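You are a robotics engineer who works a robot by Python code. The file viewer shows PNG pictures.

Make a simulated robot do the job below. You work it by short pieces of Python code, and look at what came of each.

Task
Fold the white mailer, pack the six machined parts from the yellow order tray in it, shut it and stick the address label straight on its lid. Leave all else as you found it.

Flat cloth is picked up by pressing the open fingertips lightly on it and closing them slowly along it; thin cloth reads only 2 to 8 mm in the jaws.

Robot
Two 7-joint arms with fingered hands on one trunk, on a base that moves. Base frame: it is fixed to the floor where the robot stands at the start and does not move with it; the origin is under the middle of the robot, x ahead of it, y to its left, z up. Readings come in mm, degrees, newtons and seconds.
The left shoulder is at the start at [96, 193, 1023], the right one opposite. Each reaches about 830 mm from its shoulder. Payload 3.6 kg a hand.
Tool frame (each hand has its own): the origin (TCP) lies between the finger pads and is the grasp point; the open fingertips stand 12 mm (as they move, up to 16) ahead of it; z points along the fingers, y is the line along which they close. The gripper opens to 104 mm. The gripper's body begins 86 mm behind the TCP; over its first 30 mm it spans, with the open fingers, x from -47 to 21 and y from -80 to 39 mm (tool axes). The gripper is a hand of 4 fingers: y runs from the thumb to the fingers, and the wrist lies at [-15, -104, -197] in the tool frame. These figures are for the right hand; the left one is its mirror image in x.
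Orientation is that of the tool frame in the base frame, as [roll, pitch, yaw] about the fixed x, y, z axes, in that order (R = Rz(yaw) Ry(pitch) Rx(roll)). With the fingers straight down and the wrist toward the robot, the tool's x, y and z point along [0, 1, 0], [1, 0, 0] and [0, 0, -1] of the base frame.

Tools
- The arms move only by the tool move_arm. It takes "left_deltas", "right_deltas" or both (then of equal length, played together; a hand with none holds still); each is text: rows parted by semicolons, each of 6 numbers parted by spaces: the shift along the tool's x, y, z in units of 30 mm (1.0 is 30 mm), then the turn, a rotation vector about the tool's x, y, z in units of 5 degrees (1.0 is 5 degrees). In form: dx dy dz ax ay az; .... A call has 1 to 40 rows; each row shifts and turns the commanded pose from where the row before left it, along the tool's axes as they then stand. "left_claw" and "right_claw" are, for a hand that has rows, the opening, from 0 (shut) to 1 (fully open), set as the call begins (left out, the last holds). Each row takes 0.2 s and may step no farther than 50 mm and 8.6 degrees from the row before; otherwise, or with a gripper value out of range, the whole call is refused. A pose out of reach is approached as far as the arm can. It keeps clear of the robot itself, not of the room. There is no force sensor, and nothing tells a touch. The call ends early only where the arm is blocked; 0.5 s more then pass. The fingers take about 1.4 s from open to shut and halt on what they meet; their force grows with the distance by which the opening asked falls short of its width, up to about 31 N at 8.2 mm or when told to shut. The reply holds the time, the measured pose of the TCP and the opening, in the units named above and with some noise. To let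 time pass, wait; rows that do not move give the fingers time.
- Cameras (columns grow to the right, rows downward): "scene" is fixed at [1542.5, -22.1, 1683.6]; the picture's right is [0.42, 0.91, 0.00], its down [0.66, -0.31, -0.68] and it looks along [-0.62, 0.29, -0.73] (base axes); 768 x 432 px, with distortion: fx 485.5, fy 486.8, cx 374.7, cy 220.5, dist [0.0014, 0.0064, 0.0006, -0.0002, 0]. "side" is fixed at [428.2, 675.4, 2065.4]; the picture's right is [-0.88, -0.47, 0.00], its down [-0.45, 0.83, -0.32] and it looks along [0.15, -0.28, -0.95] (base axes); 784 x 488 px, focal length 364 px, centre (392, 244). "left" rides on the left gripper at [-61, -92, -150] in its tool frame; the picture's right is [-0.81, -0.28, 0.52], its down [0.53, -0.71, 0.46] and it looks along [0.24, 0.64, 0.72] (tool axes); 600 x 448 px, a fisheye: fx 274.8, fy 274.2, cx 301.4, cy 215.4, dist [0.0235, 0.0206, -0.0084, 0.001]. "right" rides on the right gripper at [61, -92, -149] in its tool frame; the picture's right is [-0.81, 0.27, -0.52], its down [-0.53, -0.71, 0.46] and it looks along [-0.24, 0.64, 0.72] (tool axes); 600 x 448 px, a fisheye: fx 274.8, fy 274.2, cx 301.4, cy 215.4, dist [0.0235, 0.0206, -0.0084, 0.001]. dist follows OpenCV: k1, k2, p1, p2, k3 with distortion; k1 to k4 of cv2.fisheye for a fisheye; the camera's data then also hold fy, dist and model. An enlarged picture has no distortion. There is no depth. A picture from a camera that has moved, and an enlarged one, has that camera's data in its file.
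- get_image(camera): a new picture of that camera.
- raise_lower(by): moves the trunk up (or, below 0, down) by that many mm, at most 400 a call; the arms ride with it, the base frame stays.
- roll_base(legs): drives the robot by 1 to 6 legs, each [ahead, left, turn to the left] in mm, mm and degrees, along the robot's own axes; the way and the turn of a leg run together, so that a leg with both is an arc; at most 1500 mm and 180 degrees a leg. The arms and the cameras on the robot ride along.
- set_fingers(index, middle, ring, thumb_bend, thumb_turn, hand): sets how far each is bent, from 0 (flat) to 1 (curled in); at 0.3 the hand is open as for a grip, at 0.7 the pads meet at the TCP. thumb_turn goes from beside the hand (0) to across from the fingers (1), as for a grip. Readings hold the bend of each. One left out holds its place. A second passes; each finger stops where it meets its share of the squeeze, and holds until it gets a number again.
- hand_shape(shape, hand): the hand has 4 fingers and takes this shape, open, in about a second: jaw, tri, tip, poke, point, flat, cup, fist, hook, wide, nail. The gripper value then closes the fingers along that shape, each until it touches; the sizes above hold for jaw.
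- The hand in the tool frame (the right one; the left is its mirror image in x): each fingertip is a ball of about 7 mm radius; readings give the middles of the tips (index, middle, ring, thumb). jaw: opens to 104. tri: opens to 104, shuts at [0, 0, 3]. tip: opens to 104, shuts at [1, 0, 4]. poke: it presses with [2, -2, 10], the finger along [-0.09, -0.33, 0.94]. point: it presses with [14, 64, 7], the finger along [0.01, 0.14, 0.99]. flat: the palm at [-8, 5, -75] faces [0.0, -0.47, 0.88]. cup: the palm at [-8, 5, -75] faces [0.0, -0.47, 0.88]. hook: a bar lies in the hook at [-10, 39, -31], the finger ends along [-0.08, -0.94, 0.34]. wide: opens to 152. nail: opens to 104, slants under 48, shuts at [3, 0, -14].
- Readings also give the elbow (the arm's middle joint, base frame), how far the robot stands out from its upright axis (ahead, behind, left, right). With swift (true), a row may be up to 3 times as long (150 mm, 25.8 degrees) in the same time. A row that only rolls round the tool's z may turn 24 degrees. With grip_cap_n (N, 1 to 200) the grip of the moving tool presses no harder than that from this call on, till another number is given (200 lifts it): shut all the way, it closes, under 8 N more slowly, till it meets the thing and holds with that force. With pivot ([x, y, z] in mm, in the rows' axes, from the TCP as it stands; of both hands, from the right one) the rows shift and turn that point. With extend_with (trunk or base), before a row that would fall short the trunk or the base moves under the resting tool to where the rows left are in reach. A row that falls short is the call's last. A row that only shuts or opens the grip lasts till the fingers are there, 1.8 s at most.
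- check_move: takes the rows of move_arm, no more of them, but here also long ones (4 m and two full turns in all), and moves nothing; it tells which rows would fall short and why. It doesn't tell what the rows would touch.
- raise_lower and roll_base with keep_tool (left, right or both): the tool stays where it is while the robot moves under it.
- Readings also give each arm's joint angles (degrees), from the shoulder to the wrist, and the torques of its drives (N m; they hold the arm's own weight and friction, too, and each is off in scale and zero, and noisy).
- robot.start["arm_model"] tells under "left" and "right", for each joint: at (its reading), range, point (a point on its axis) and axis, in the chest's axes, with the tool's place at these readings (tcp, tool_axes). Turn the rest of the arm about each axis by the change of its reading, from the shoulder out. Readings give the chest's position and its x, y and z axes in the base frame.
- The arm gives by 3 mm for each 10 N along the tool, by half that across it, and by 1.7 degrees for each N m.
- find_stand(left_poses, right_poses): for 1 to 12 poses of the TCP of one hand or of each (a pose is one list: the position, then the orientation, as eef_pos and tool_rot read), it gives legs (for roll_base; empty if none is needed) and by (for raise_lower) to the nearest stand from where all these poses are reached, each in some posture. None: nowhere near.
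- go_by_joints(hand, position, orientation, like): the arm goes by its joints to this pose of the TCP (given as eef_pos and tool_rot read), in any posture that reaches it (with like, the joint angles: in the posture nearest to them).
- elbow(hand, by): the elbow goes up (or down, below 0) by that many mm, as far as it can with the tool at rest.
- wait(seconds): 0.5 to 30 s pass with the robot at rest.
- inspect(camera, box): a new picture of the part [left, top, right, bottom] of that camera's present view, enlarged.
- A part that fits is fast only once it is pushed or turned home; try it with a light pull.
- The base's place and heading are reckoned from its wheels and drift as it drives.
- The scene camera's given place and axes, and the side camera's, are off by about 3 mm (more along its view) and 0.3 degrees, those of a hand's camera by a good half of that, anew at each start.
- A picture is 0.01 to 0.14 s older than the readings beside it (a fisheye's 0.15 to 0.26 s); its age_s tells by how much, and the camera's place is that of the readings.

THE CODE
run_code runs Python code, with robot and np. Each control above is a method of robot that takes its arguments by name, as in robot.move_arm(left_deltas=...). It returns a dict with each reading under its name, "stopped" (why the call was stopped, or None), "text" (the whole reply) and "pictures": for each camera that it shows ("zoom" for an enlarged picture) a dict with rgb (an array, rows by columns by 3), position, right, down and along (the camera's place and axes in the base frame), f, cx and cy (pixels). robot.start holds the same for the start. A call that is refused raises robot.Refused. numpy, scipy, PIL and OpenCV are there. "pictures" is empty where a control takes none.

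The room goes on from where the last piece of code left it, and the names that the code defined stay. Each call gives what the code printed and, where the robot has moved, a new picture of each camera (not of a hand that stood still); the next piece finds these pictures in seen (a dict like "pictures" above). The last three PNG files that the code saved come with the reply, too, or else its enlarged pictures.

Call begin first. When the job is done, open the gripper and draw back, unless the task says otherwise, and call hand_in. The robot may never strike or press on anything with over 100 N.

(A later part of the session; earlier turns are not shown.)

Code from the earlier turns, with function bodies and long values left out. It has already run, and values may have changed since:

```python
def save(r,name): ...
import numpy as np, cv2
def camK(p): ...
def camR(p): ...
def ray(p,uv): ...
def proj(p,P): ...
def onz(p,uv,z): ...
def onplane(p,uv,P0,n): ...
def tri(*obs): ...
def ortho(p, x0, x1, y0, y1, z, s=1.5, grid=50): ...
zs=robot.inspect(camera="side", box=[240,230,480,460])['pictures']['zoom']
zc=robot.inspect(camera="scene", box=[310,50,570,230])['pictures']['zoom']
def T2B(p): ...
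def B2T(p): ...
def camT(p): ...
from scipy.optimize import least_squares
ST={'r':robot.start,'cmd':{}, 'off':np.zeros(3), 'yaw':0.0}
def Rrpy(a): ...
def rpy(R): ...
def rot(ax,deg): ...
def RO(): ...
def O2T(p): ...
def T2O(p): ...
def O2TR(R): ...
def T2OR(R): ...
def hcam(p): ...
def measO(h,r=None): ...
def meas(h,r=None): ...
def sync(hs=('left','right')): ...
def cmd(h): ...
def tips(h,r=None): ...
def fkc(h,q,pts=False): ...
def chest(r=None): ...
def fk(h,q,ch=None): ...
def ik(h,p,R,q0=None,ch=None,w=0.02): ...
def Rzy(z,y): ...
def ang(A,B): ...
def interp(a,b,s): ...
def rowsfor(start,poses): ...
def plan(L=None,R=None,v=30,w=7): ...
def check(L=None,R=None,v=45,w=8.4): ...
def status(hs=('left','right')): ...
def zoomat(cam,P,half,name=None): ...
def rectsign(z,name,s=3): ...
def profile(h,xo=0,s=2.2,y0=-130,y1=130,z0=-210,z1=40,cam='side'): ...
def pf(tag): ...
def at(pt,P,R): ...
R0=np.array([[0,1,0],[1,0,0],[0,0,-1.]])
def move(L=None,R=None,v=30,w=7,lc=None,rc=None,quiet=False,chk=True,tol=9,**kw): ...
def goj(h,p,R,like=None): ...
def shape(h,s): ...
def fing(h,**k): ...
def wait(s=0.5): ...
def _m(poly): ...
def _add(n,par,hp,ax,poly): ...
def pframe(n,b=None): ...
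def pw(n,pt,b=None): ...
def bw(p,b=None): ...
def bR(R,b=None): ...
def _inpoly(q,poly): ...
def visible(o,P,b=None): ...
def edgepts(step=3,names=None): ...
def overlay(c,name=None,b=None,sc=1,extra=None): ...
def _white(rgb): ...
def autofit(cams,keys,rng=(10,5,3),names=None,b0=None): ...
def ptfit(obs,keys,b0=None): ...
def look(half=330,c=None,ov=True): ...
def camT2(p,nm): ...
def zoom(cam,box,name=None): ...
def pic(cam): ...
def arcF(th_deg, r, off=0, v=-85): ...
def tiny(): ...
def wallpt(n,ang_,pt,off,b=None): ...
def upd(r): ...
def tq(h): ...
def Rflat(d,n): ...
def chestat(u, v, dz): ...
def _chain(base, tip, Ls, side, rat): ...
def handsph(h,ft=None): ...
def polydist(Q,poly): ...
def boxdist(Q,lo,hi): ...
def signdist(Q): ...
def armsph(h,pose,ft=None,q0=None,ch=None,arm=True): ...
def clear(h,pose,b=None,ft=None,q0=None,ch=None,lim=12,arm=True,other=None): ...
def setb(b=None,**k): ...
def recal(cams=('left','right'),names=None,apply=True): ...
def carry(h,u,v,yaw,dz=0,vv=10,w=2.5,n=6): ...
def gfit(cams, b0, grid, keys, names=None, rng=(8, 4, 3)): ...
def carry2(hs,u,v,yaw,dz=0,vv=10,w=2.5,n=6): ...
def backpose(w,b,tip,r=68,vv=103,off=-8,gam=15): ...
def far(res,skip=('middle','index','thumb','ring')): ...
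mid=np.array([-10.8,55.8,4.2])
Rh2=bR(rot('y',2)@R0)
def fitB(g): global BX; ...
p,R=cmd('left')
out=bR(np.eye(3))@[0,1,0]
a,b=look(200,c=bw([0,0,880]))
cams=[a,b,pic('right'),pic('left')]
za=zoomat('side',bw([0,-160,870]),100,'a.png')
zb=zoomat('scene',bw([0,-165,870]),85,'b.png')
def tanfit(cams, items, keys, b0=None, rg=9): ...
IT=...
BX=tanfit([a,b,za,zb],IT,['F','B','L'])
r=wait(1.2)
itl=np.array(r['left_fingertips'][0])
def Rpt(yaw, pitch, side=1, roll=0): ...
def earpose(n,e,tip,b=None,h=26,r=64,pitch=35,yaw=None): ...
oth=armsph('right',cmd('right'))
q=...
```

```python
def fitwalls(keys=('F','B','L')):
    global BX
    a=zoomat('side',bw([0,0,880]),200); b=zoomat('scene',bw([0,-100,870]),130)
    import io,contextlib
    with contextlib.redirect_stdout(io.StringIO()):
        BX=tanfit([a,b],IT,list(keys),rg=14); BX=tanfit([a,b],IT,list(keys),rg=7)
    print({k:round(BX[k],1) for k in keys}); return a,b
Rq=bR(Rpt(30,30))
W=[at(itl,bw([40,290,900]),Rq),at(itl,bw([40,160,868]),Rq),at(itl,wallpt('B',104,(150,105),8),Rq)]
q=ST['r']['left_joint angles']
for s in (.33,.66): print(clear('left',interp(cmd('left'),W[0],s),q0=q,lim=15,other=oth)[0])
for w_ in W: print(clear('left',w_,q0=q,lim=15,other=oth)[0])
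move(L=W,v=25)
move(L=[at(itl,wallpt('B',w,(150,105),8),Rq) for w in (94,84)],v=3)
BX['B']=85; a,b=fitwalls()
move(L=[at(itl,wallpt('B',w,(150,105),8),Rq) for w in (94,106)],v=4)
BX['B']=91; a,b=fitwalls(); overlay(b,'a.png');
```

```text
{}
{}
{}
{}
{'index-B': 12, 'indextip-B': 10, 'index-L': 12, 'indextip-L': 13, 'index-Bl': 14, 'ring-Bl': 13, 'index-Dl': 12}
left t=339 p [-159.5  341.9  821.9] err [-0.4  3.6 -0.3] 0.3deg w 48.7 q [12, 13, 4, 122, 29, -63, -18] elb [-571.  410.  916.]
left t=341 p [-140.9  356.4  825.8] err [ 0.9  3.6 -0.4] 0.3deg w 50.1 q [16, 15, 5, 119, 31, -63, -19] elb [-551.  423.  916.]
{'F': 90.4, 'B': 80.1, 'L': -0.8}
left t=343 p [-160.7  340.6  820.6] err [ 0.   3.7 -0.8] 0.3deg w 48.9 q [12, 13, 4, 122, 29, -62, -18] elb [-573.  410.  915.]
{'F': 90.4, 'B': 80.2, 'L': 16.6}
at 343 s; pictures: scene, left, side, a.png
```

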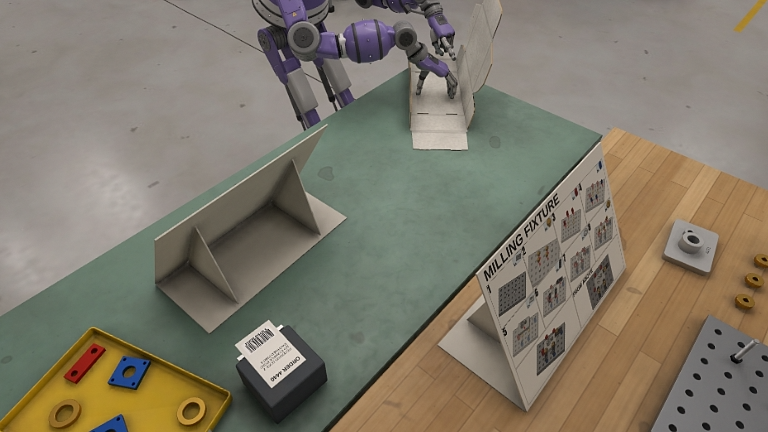

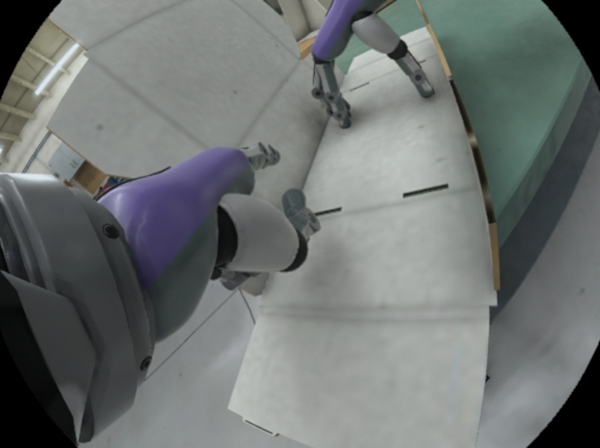

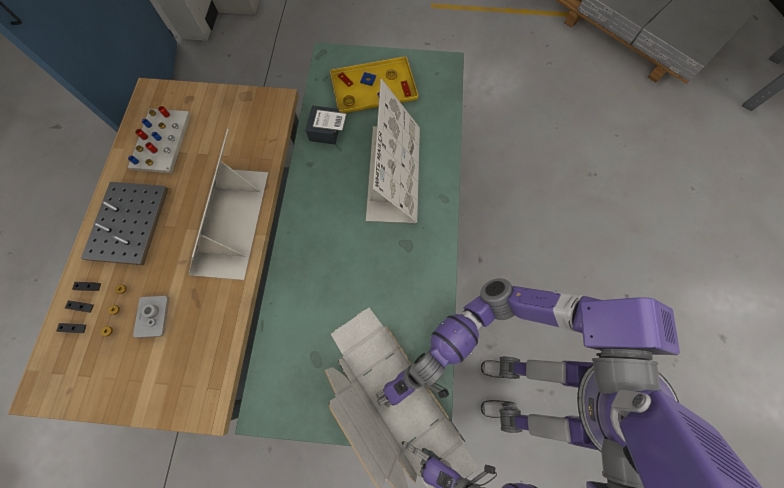

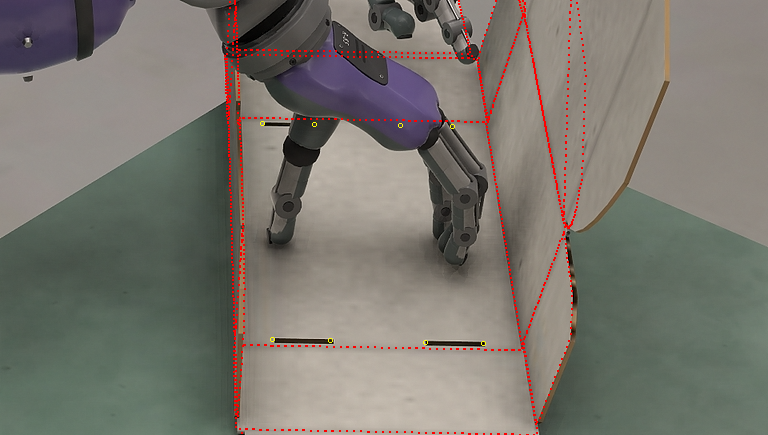

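```python
BX['L']=0; a,b=fitwalls()
Rq2=bR(Rpt(-14,30))
W=[at(itl,bw([40,160,868]),Rq),at(itl,bw([50,245,868]),bR(Rpt(0,30))),at(itl,bw([125,245,855]),Rq2),at(itl,wallpt('B',64,(134,112),-9),Rq2)]
q=ST['r']['left_joint angles']
for w_ in W: print(clear('left',w_,q0=q,lim=15,other=oth)[0])
print(clear('left',at(itl,wallpt('B',90,(134,112),-9),Rq2),b=setb(B=90),q0=q,lim=15,other=oth)[0])
move(L=W,v=20)
move(L=[at(itl,wallpt('B',w,(134,112),-9),Rq2) for w in (78,90)],v=3); print(tips('left')[0]-wallpt('B',90,(134,112),-9),tq('left'))
BX['B']=88; a,b=fitwalls()
move(L=[at(itl,wallpt('B',w,(134,112),-9),Rq2) for w in (80,66)],v=4)
a,b=fitwalls(); overlay(b,'a.png');
```

```text
{'F': 90.4, 'B': 80.1, 'L': -0.8}
{}
{}
{}
{'index-B': 15}
{'index-B': 4, 'indextip-B': 3, 'index-L': 11, 'index-Bl': 5, 'indextip-Bl': 6, 'thumbtip-Bl': 11, 'index-Dl': 10}
left t=348 p [-70.4 422.9 799.9] err [ 2.2  2.2 -0.5] 0.4deg w 48.6 q [48, 34, -9, 66, 83, -75, -78] elb [-405.  509.  995.]
left t=350 p [-87.4 411.3 808.1] err [ 1.1  4.1 -1.8] 0.3deg w 48.9 q [43, 35, -8, 74, 83, -74, -73] elb [-426.  515.  984.]
[ 1.2  4.7 -2. ] [11.7  8.1  4.2  4.3  0.7  0.1  0. ]
{'F': 90.4, 'B': 83.6, 'L': -0.8}
left t=352 p [-74.3 422.6 800.4] err [-0.7  2.9 -1.1] 0.4deg w 51.3 q [47, 34, -9, 67, 83, -75, -78] elb [-408.  513.  992.]
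{'F': 90.4, 'B': 84.1, 'L': -0.9}
at 351 s; pictures: scene, left, side, a.png
```

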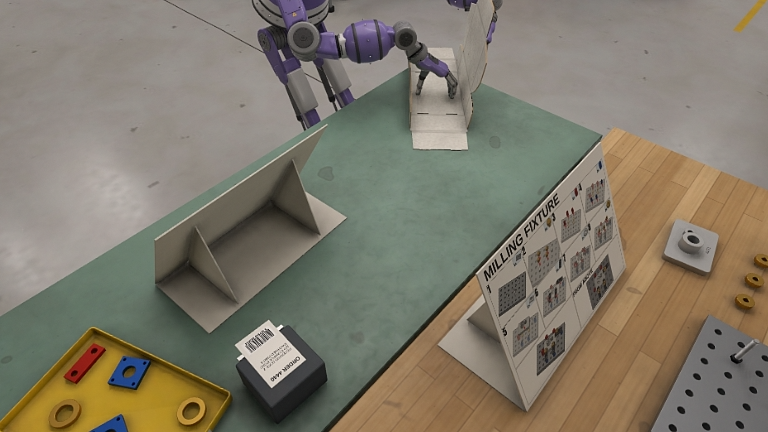

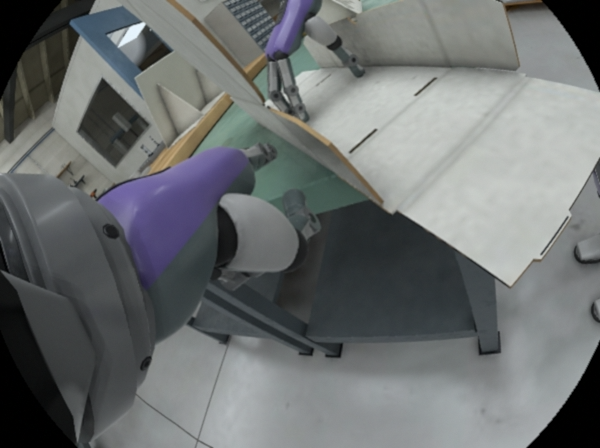

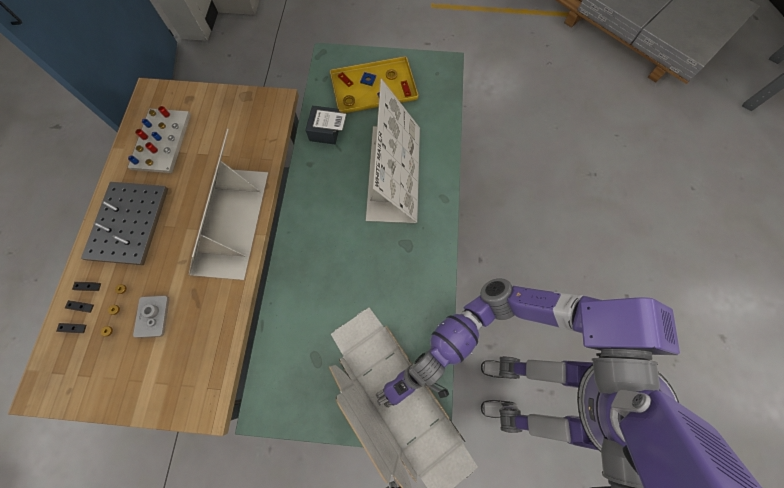

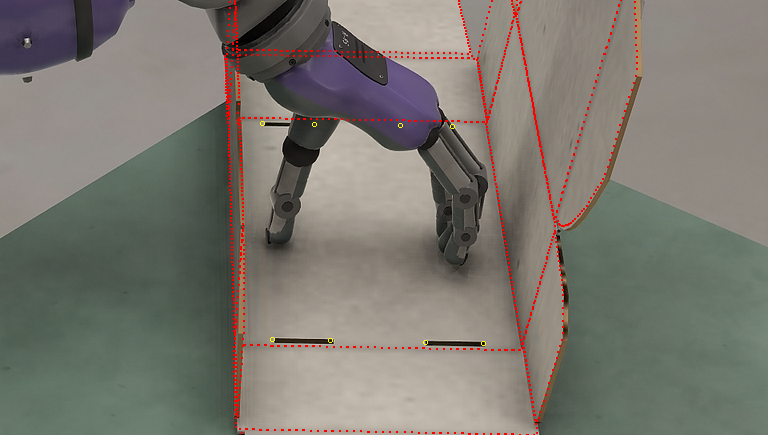

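```python
eb=np.array([-1,-3.5,1.])
def E(pose): return (pose[0]+eb,pose[1])
def ep(n,e,**k): return E(earpose(n,e,itl,h=32,pitch=38,**k))
move(L=ep('Bl',-16),v=10,quiet=True)
move(L=[ep('Bl',e,b=setb(B=w)) for e,w in ((0,84),(5,89),(15,91),(30,91),(45,91),(60,91),(75,91),(90,91))],v=5)
BX.update(B=91,Bl=88)
ITl=lambda:[('F',(-164.8,15),(-164.8,120)),('F',(-164.8,-15),(-164.8,-120)),('K',(403.6,-90),(403.6,90)),('Br',(162.3,-124),(158.7,-179)),('Dr',(322,-116),(297,-188.6)),('Dr',(297,-188.6),(236.5,-188.6))]
IT=ITl(); a,b=fitwalls()
c=pic('right'); overlay(c,'a.png',sc=1.4); overlay(a,'b.png');
```

```text
left t=361 p [-198.4  357.7  804.7] err [-0.3  2.8  0.3] 0.1deg w 50.9 q [12, 33, -2, 118, 49, -62, -24] elb [-564.  509.  957.]
{'F': 89.5, 'B': 87.7, 'L': 1.5}
at 361 s; pictures: scene, left, side, a.png, b.png
```

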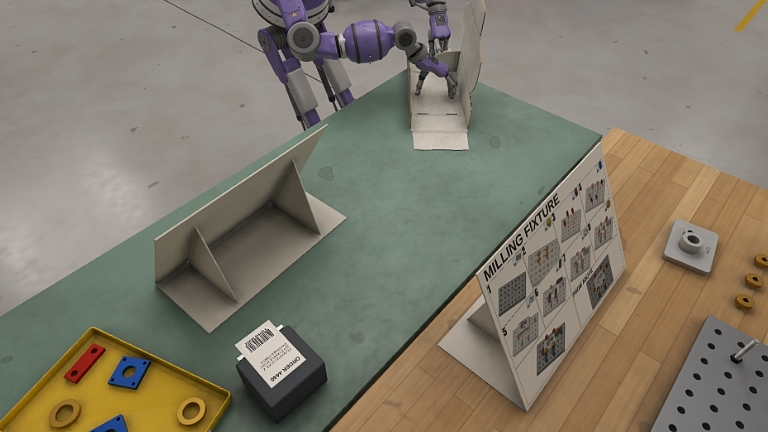

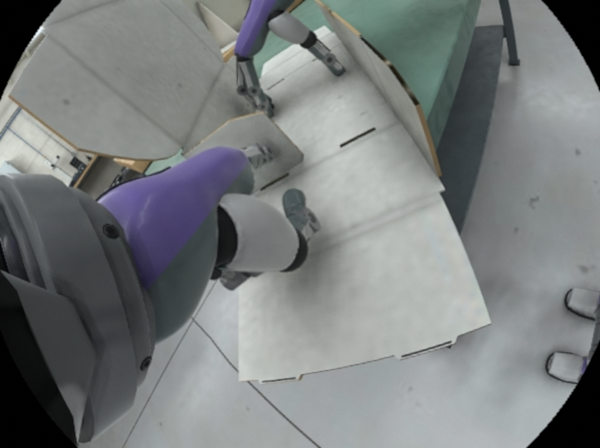

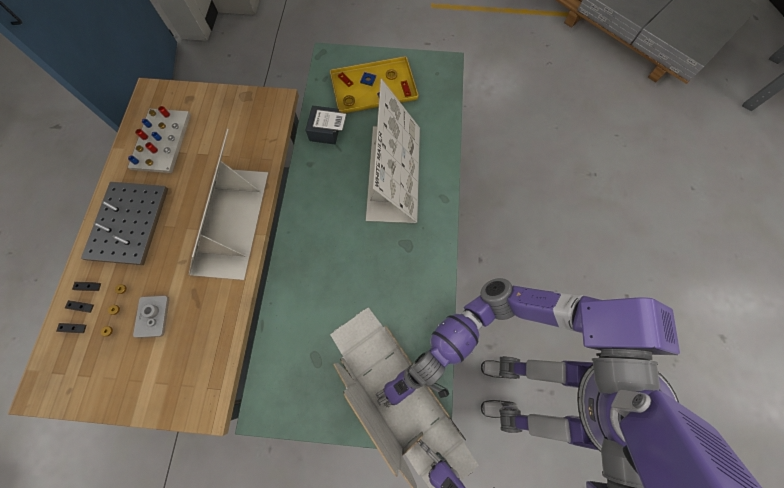

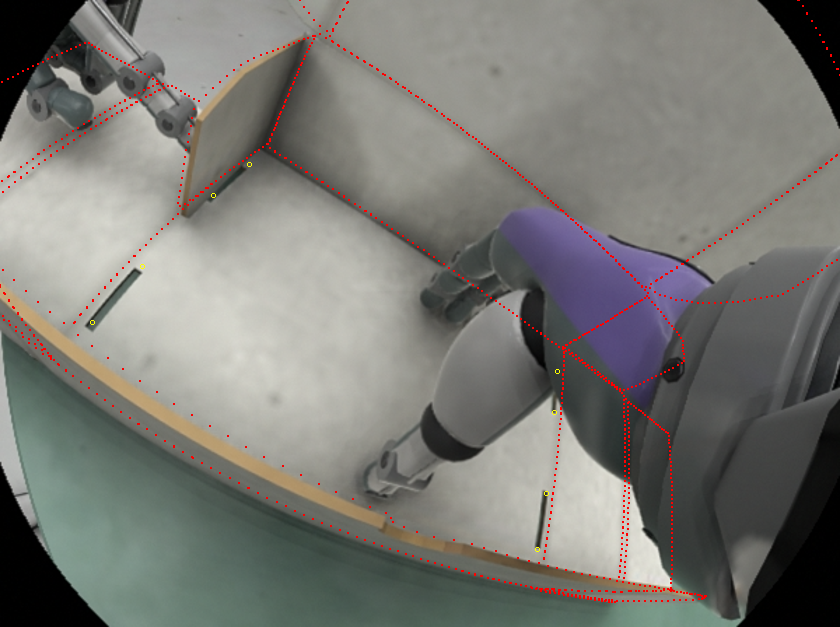

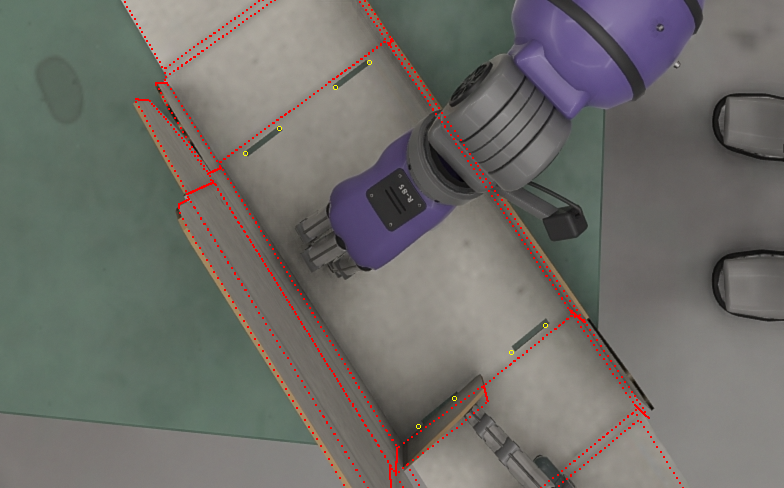

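```python
def fitbase(names=('Sl','Sr','Il','Ir','base')):
    global BX
    a=zoomat('side',bw([0,0,830]),260); b=zoomat('scene',bw([0,-60,830]),200)
    BX=autofit([a,b],['u','v','yaw'],rng=(6,3),names=list(names))
def fitear(n,g,extra=(),span=14):
    global BX
    import io,contextlib
    fb=-1 if n[0]=='F' else 1; sg=1 if n[1]=='l' else -1
    it=[(n,(fb*162.3,sg*124),(fb*158.7,sg*179)),(n,(fb*158.7,sg*179),(fb*147,sg*204.5))]
    a=zoomat('side',bw([0,sg*110,860]),110); b=zoomat('scene',bw([0,sg*110,860]),100); BX[n]=g
    with contextlib.redirect_stdout(io.StringIO()):
        BX=tanfit([a,b],it,[n],rg=span); BX=tanfit([a,b],it,[n],rg=6)
    print(n,round(BX[n],1)); return a,b
fitbase(); a,b=fitwalls()
move(L=[ep('Bl',e,b=setb(B=89)) for e in (100,112,124,134)],v=5)
a,b=fitwalls(); a,b=fitear('Bl',134); overlay(a,'a.png')
move(L=[ep('Bl',e,b=setb(B=89)) for e in (120,100,80,64)],v=6)
a,b=fitwalls(); a,b=fitear('Bl',90); overlay(a,'b.png');
```

```text
fit {'u': -63.3, 'v': 177.5, 'yaw': 41.0} n 298 med 0.6
{'F': 90.6, 'B': 88.0, 'L': -0.7}
left t=364 p [-173.   317.8  806.1] err [-0.6  3.8 -0.4] 0.3deg w 47.9 q [16, 24, -7, 120, 32, -66, -11] elb [-546.  463.  933.]
{'F': 90.6, 'B': 80.7, 'L': -0.4}
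Bl 132.6
left t=368 p [-204.3  394.7  806.1] err [-0.5  6.2 -0.4] 0.1deg w 48.4 q [11, 40, 1, 114, 62, -61, -35] elb [-567.  538.  981.]
{'F': 90.6, 'B': 80.6, 'L': -0.4}
Bl 91.8
at 368 s; pictures: scene, left, side, a.png, b.png
```

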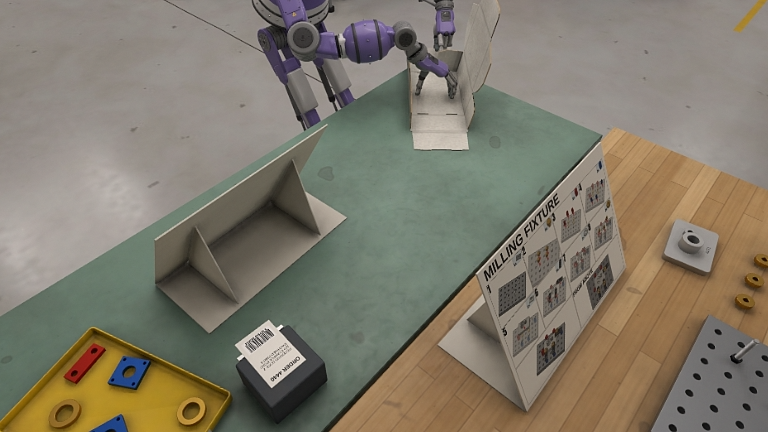

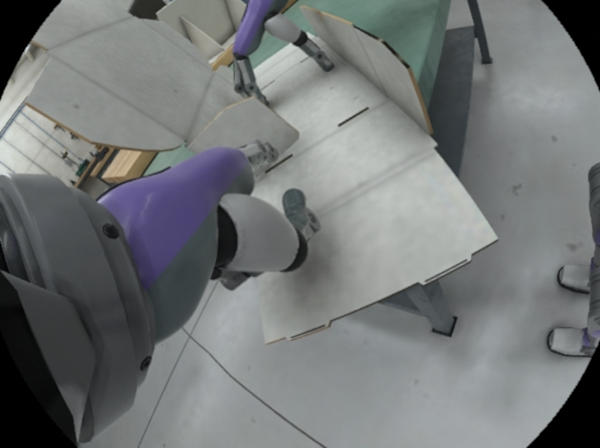

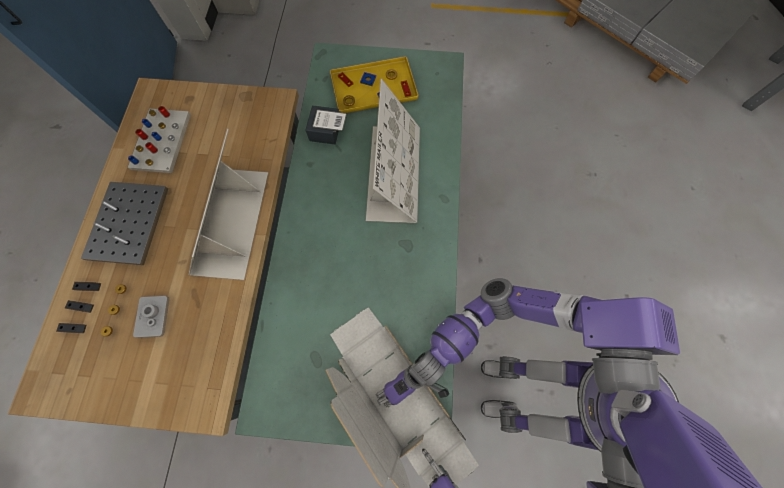

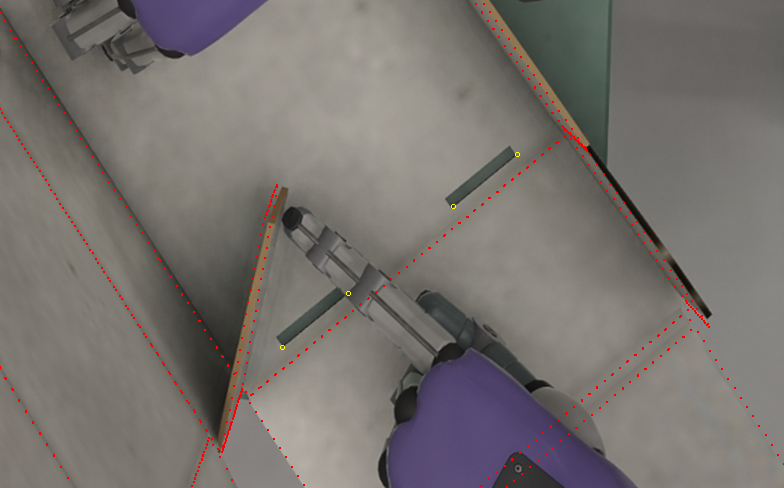

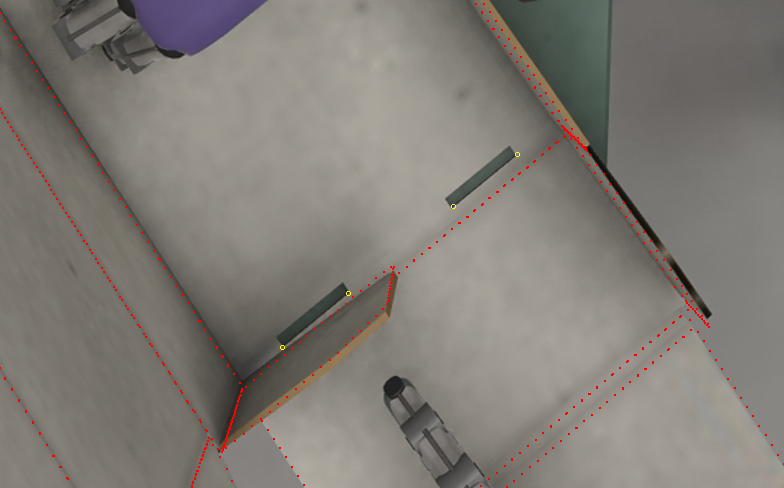

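```python
def slotobs(c,b,rg=9):
    out=[]
    for su in (1,-1):
        for sv in (1,-1):
            if not visible(c['position'],pw('base',[(su*27,sv*121.5),(su*63,sv*121.5),(su*45,sv*124),(su*45,sv*119)],b),b).all(): continue
            gu,gv=np.meshgrid(np.arange(-17-rg,17+rg+.1,.5),np.arange(-rg,rg+.1,.5))
            uv=proj(c,pw('base',np.c_[su*45+gu.ravel(),sv*121.5+gv.ravel()],b)).astype(np.float32)
            im=cv2.remap(c['rgb'],uv[:,0].reshape(gu.shape),uv[:,1].reshape(gu.shape),cv2.INTER_LINEAR).astype(float)[...,0]
            m=(im<0.72*np.median(im)).astype(np.uint8); n,lab,st,ce=cv2.connectedComponentsWithStats(m)
            for i in range(1,n):
                w,h,A=st[i,2]*.5,st[i,3]*.5,st[i,4]*.25
                if 30<w<38 and 2<h<8.5 and A>70:
                    out.append(((su*45,sv*121.5),pw('base',(su*45+gu[0,0]+ce[i,0]*.5,sv*121.5+gv[0,0]+ce[i,1]*.5),b)))
    return out
def fitslots(cams=None,rg=9,set_=True):
    cams=cams or [zoomat('side',bw([0,0,803]),170)]
    O=sum([slotobs(c,BX,rg) for c in cams],[])
    if len(O)<2: print('slots seen',len(O)); return
    def f(x): return np.concatenate([(pw('base',p,setb(u=x[0],v=x[1],yaw=x[2]))-P)[:2] for p,P in O])
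    s=least_squares(f,[BX['u'],BX['v'],BX['yaw']]); print('slots',len(O),s.x,'res %.1f'%abs(s.fun).max())
    if set_: BX.update(u=float(s.x[0]),v=float(s.x[1]),yaw=float(s.x[2]))
b0={k:0.0 for k in BX}; b0['z']=803.
for z,nm in ((zs,'side'),(zc,'scene')): print([(p,P[:2].round(1).tolist()) for p,P in slotobs(camT2(z,nm),b0)])
fitslots(set_=False,cams=[pic('right')]); fitslots()
a,b=fitwalls(); a,b=fitear('Bl',90)
p,R=cmd('left')
move(L=[(p+bR(np.eye(3))@[0,85,15],R),E(at(itl,bw([-105,240,850]),bR(Rpt(8,38)))),ep('Fl',-14)],v=20)
move(L=[ep('Fl',e,b=setb(F=91)) for e in (0,15,30,45,60,75,90,102,114,125,134)],v=5)
a,b=fitwalls(); a,b=fitear('Fl',132); overlay(a,'a.png')
move(L=[ep('Fl',e,b=setb(F=91)) for e in (120,100,80,64)],v=6)
fitslots(); a,b=fitwalls(); a,b=fitear('Fl',88); overlay(a,'b.png');
```

```text
[((45, 121.5), [44.7, 121.3]), ((45, -121.5), [44.5, -121.2]), ((-45, 121.5), [-44.0, 121.3]), ((-45, -121.5), [-44.1, -121.3])]
[((45, 121.5), [44.2, 121.8]), ((45, -121.5), [44.4, -121.3]), ((-45, 121.5), [-44.5, 122.0]), ((-45, -121.5), [-44.3, -121.2])]
slots 3 [-62.6 177.5  41.1] res 0.5
slots 3 [-61.4 176.1  40.9] res 0.4
{'F': 90.4, 'B': 80.9, 'L': -0.6}
Bl 89.3
left t=371 p [-327.5  313.2  805.3] err [-1.   4.1 -0.4] 0.1deg w 48.5 q [-14, 24, 4, 138, 41, -61, -30] elb [-691.  469.  978.]
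left t=380 p [-207.1  288.7  804.3] err [-1.   3.6 -0.3] 0.4deg w 48.3 q [13, 22, -7, 123, 36, -68, -22] elb [-563.  452.  927.]
{'F': 84.1, 'B': 80.9, 'L': -0.6}
Fl 136.4
left t=383 p [-254.4  344.7  803.2] err [-0.6  2.8 -1.4] 0.5deg w 51.7 q [0, 28, 4, 128, 47, -64, -29] elb [-620.  491.  954.]
slots 3 [-61.5 175.9  41. ] res 0.4
{'F': 86.5, 'B': 80.9, 'L': -0.7}
Fl 90.3
at 383 s; pictures: scene, left, side, a.png, b.png
```

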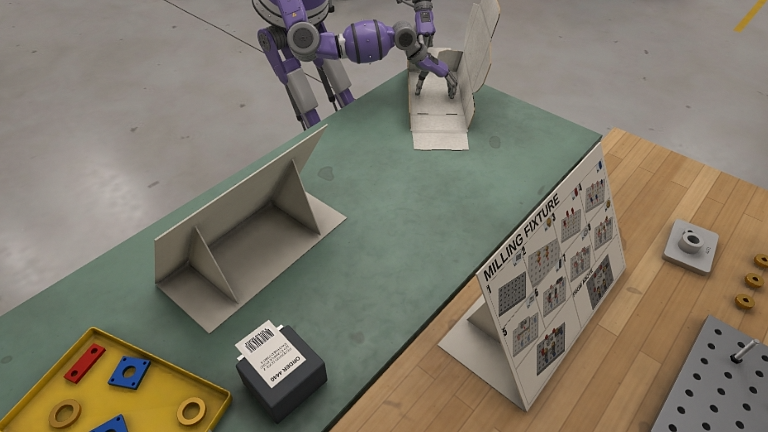

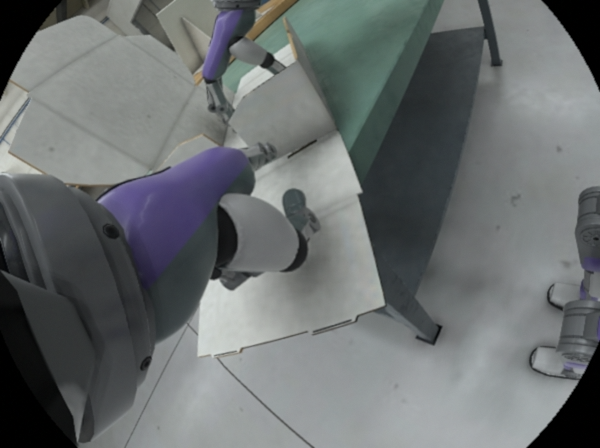

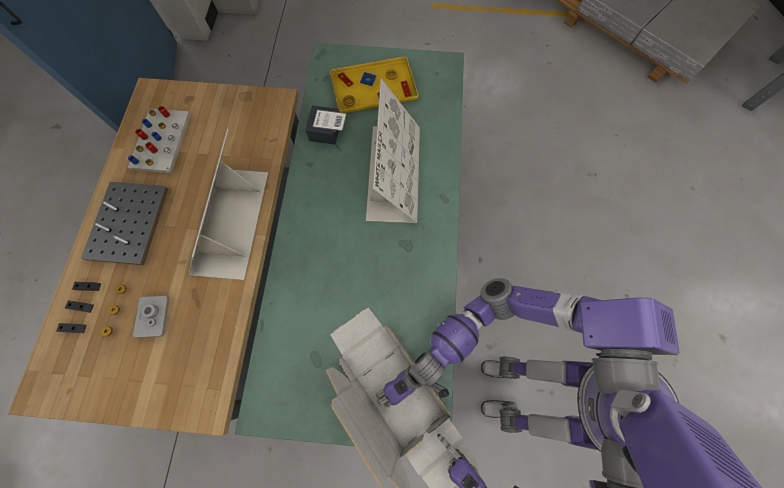

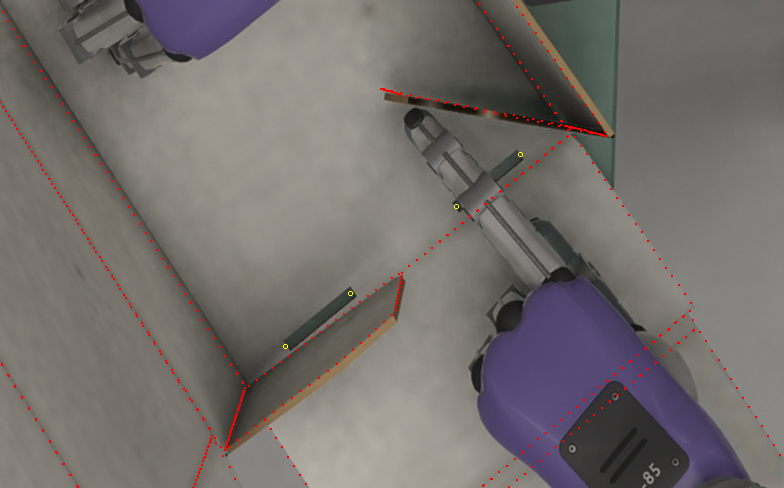

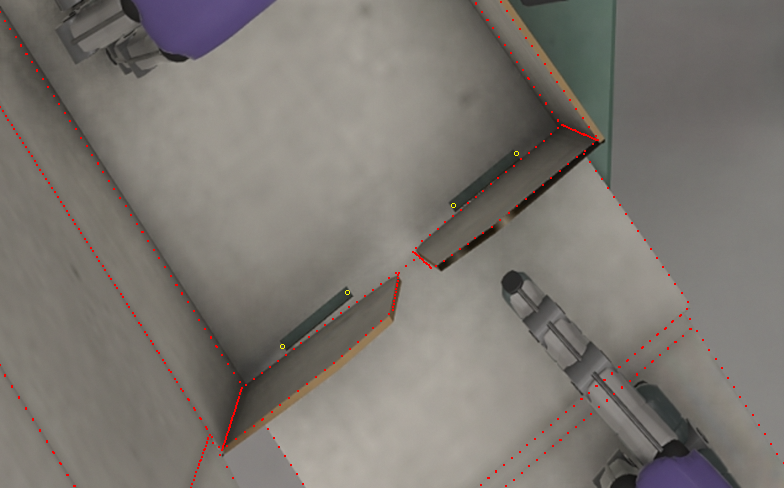

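```python
p,R=cmd('left')
W=[(p+bR(np.eye(3))@[0,60,10],R),E(at(itl,bw([135,215,860]),Rq2)),E(at(itl,wallpt('B',66,(138,108),-9),Rq2))]
move(L=W,v=20,quiet=True)
move(L=[E(at(itl,wallpt('B',w,(138,108),-9),Rq2)) for w in (78,90)],v=3,quiet=True)
BX['B']=87; a,b=fitwalls()
move(L=[E(at(itl,wallpt('B',70,(138,108),-9),Rq2)),E(at(itl,bw([125,215,860]),Rq2))],v=10,quiet=True)
Rq3=bR(Rpt(14,30))
move(L=[E(at(itl,bw([-118,215,860]),Rq3)),E(at(itl,wallpt('F',70,(-138,108),-9),Rq3))],v=20,quiet=True)
move(L=[E(at(itl,wallpt('F',w,(-138,108),-9),Rq3)) for w in (80,90)],v=3,quiet=True)
move(L=[E(at(itl,wallpt('F',72,(-138,108),-9),Rq3)),E(at(itl,bw([-118,215,860]),Rq3))],v=10,quiet=True)
BX['F']=89; fitslots(); a,b=fitwalls(); fitear('Fl',90); a,b=fitear('Bl',90); overlay(a,'a.png')
def sidepose(s,tip,n='Sl',r=70,uu=0,b=None):
    sg=1 if n[1]=='l' else -1
    return at(tip,wallpt(n,s,(uu,sg*(127.8+r)),-9,b),bR(Rpt(0,np.interp(s,[-20,0,45,90],[-18,-18,0,20]),sg),b))
q=ST['r']['left_joint angles']
for s in (-18,0,20,45,70,90):
    res,q,er=clear('left',sidepose(s,itl),b=setb(Sl=max(s,0)),q0=q,lim=15,other=oth); print(s,q.round(),round(er),res)
```

```text
{'F': 86.5, 'B': 85.7, 'L': -0.7}
slots 2 [-61.5 176.2  40.9] res 0.0
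{'F': 88.8, 'B': 82.6, 'L': -0.7}
Fl 90.4
Bl 90.4
-18 [  40.   15.   33.   12.  101.  -96. -146.] 2 {'index-table': -3, 'indextip-table': -15}
0 [  30.    9.   34.   37.  102.  -94. -132.] 0 {'index-Sl': -2, 'indextip-Sl': -1, 'index-Tl': -5, 'indextip-Tl': -1, 'index-Il': -5, 'indextip-Il': 3, 'index-table': 2, 'indextip-table': -10}
20 [  20.    5.   35.   66.   98.  -87. -114.] 0 {'index-Sl': 2, 'indextip-Sl': 1, 'index-Tl': -1, 'indextip-Tl': 1, 'index-Il': -1, 'indextip-Il': 4, 'indextip-table': 10}
45 [ 14.   3.  33.  87.  89. -82. -97.] 0 {'index-Sl': 6, 'indextip-Sl': 1, 'index-Tl': 4, 'indextip-Tl': 3, 'index-Il': 4, 'indextip-Il': 6, 'thumbtip-table': 13}
70 [ 13.   3.  29. 103.  76. -80. -80.] 0 {'index-Sl': 10, 'indextip-Sl': 2, 'index-Tl': 9, 'indextip-Tl': 6, 'index-Il': 9, 'indextip-Il': 8}
90 [ 15.   4.  25. 111.  64. -82. -68.] 0 {'indextip-Fl': 10, 'indextip-Bl': 11, 'index-Sl': 12, 'indextip-Sl': 3, 'index-Tl': 12, 'indextip-Tl': 6, 'index-Il': 12, 'indextip-Il': 10}
at 402 s; pictures: scene, left, side, a.png
```

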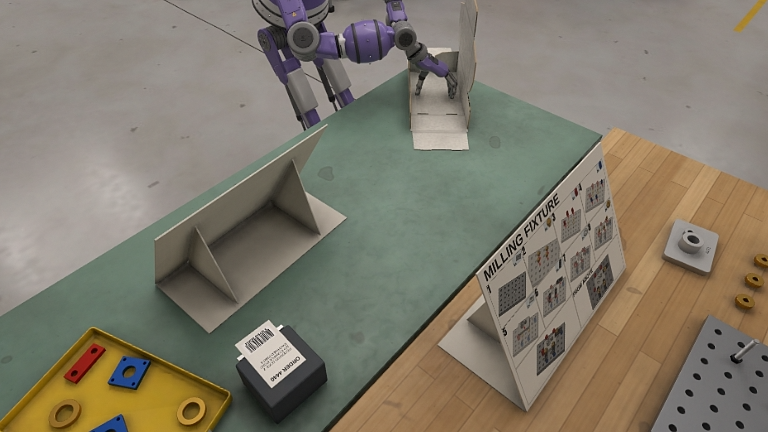

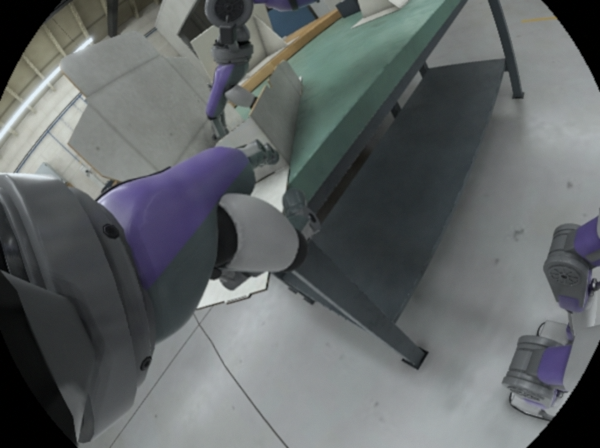

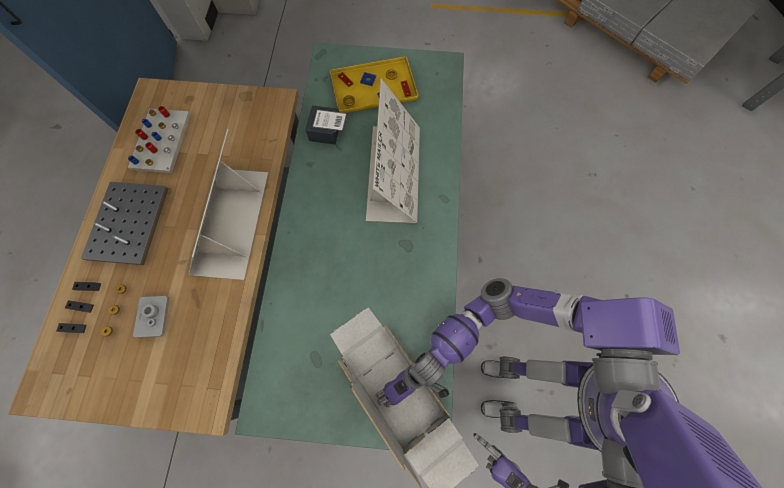

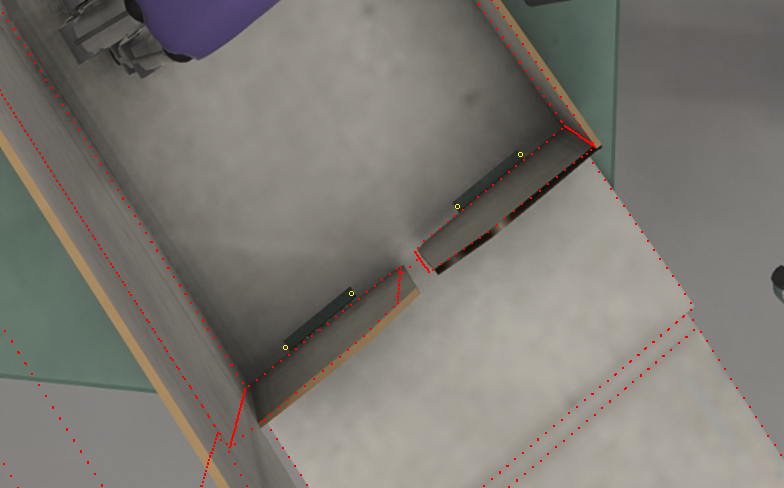

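```python
import io,contextlib,itertools
def tanmap(c,sig=1.5):
    f=c['rgb'].astype(np.float32); T=np.clip((f[...,0]-f[...,2])/(f[...,0]+10)-0.24,0,0.15)*(f[...,0]>f[...,1])
    return cv2.GaussianBlur(T,(0,0),sig)
def tangrid(cams,items,grid,b0=None):
    T=[tanmap(c,max(1.2,1.2*c['f']/np.linalg.norm(c['position']-bw([0,0,850])))) for c in cams]; ks=list(grid); best=None
    A=[(n,np.array(p0+(-1,),float)+np.outer(np.linspace(0.08,0.92,10),np.array(p1+(0,))-np.array(p0+(0,)))) for n,p0,p1 in items]
    for vals in itertools.product(*[grid[k] for k in ks]):
        b=dict(b0 or BX); b.update(zip(ks,[float(x) for x in vals])); P=np.vstack([pw(n,a,b) for n,a in A]); sc=0
        for c,t in zip(cams,T):
            uv=proj(c,P).astype(np.float32); sc+=cv2.remap(t,uv[:,0:1],uv[:,1:2],cv2.INTER_LINEAR).sum()
        if best is None or sc>best[0]: best=(sc,b)
    return best[1]
ITF=[('F',(-164.8,15),(-164.8,120)),('F',(-164.8,-15),(-164.8,-120))]
ITB=[('K',(403.6,-90),(403.6,90)),('Br',(162.3,-124),(158.7,-179)),('Bl',(162.3,124),(158.7,179)),('Dr',(322,-116),(297,-188.6)),('Dr',(297,-188.6),(236.5,-188.6)),('Dr',(207,-171),(187,-154)),('Dl',(322,116),(297,188.6))]
def fitwalls(L=(-1,)):
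    global BX
    a=zoomat('side',bw([0,0,900]),210); b=zoomat('scene',bw([0,-60,900]),170)
    BX=tangrid([a,b],ITF,dict(F=np.arange(70,105,1.))); BX=tangrid([a,b],ITB,dict(B=np.arange(70,105,.7),L=L))
    with contextlib.redirect_stdout(io.StringIO()): BX=tanfit([a,b],ITF+ITB,['F','B','L'],rg=6)
    print({k:round(BX[k],1) for k in 'FBL'}); return a,b
a,b=fitwalls(); overlay(a,'a.png'); overlay(b,'b.png');
```

```text
{'F': 88.8, 'B': 92.2, 'L': -1.0}
at 402 s; pictures: a.png, b.png
```

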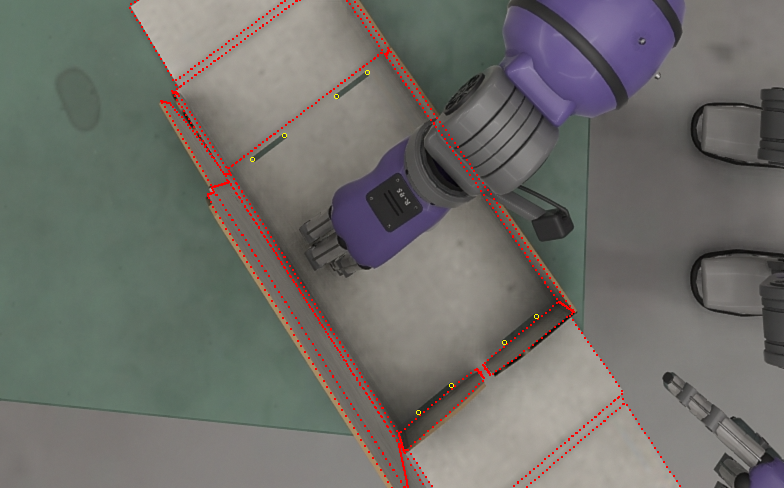

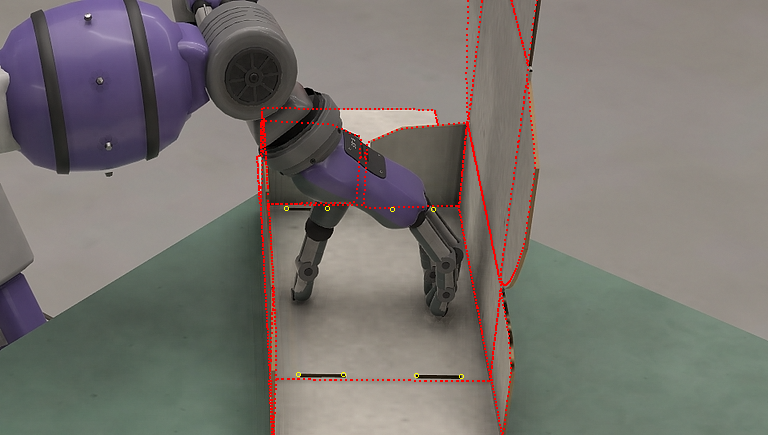

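```python
Rq=bR(Rpt(35,20))
def lidpt(w,off=8): return pw('L',(250,100,off-1),setb(B=w))
W=[E(at(itl,bw([-80,230,960]),Rq)),E(at(itl,lidpt(100),Rq))]
for w_ in W: print(clear('left',w_,lim=15,other=oth)[0])
move(L=W,v=20,quiet=True)
move(L=E(at(itl,lidpt(88.5),Rq)),v=4,quiet=True); print(tips('left')[0]-lidpt(88.5))
a,b=fitwalls()
move(L=E(at(itl,lidpt(100),Rq)),v=8,quiet=True)
a,b=fitwalls(); overlay(a,'a.png')
q=ST['r']['left_joint angles']
def sidepose(s,tip,n='Sl',r=72,uu=0,b=None):
    sg=1 if n[1]=='l' else -1
    return at(tip,wallpt(n,s,(uu,sg*(127.8+r)),-9,b),bR(Rpt(0,np.interp(s,[-20,0,45,90],[-24,-26,-5,20]),sg),b))
for s in (-18,0,20,45,70,90):
    res,q,er=clear('left',sidepose(s,itl,uu=50),b=setb(Sl=max(s,0)),q0=q,lim=15,other=oth); print(s,q.round(),round(er),res)
```

```text
{}
{}
left hand would fall short: row 2, 3, 4, 5 (row 2: joint 4 at its end (1 is at the shoulder); short by 18.0 mm and 5.0 degrees; another posture of the arm reaches the last pose; with extend_with the robot looks for a place from which the rows are in reach)

Traceback (most recent call last):
  File "code64", line 6, in <module>
    move(L=W,v=20,quiet=True)
    ~~~~^^^^^^^^^^^^^^^^^^^^^
RuntimeError: not in reach
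at 402 s; pictures: scene, side
```

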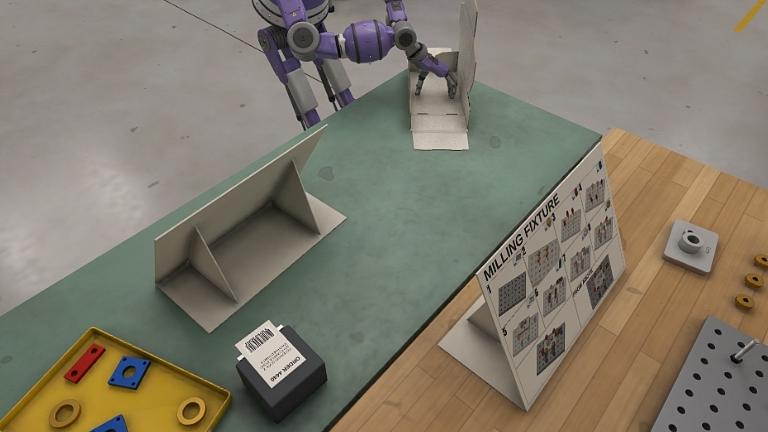

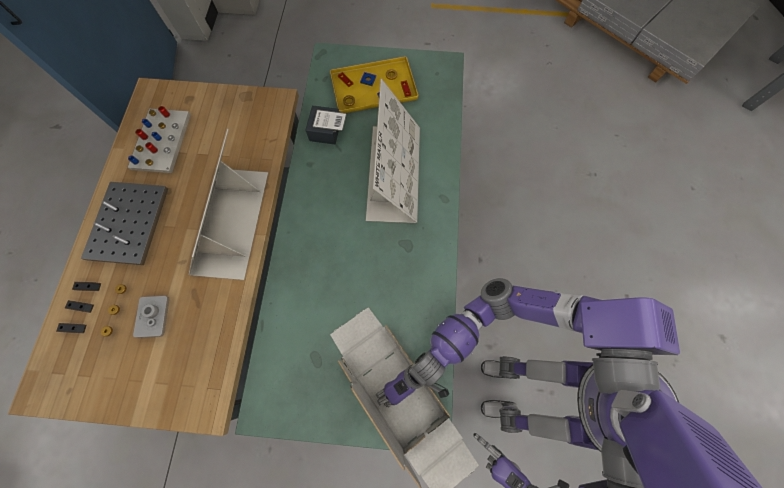

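```python
Rq=bR(Rpt(22,8))
def lidpt(w,off=8): return pw('L',(240,105,off-1),setb(B=w))
W=[E(at(itl,bw([0,220,890]),bR(Rpt(10,15)))),E(at(itl,bw([20,180,950]),Rq)),E(at(itl,lidpt(100),Rq))]
for w_ in W: print(clear('left',w_,lim=15,other=oth)[0])
move(L=W,v=20,quiet=True)
move(L=E(at(itl,lidpt(88.5),Rq)),v=4,quiet=True); print(tips('left')[0]-lidpt(88.5))
move(L=E(at(itl,lidpt(100),Rq)),v=8,quiet=True)
a,b=fitwalls(); overlay(a,'a.png')
q=ST['r']['left_joint angles']
def sidepose(s,tip,n='Sl',r=72,uu=0,b=None):
    sg=1 if n[1]=='l' else -1
    return at(tip,wallpt(n,s,(uu,sg*(127.8+r)),-9,b),bR(Rpt(0,np.interp(s,[-20,0,45,90],[-24,-26,-5,20]),sg),b))
for s in (-18,0,20,45,70,90):
    res,q,er=clear('left',sidepose(s,itl,uu=50),b=setb(Sl=max(s,0)),q0=q,lim=15,other=oth); print(s,q.round(),round(er),res)
```

```text
{}
{}
{'ring-Dl': 14}
[-3.6  0.5  1.3]
{'F': 88.8, 'B': 86.4, 'L': -0.7}
-18 [  42.   18.    7.   11.  129.  -91. -145.] 33 {}
0 [  43.   19.    7.   11.  129.  -95. -144.] 25 {'index-Sl': 2, 'indextip-Sl': 0, 'index-Tl': -2, 'indextip-Tl': 0, 'index-Il': -2, 'indextip-Il': 2}
20 [  30.   21.    8.   39.  129.  -84. -130.] 0 {'index-Sl': 5, 'indextip-Sl': 1, 'index-Tl': 2, 'indextip-Tl': 2, 'index-Il': 1, 'indextip-Il': 4}
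45 [  17.   26.    8.   72.  122.  -65. -109.] 0 {'index-Sl': 8, 'indextip-Sl': 2, 'index-Tl': 6, 'indextip-Tl': 4, 'index-Il': 6, 'indextip-Il': 6}
70 [ 12.  35.   4.  92. 107. -51. -85.] 0 {'index-Sl': 11, 'indextip-Sl': 2, 'index-Tl': 9, 'indextip-Tl': 5, 'index-Il': 9, 'indextip-Il': 8}
90 [ 15.  41.  -1. 102.  89. -49. -60.] 0 {'indextip-Bl': 7, 'index-Sl': 13, 'indextip-Sl': 3, 'index-Tl': 12, 'indextip-Tl': 5, 'index-Il': 12, 'indextip-Il': 10}
at 409 s; pictures: scene, left, side, a.png
```

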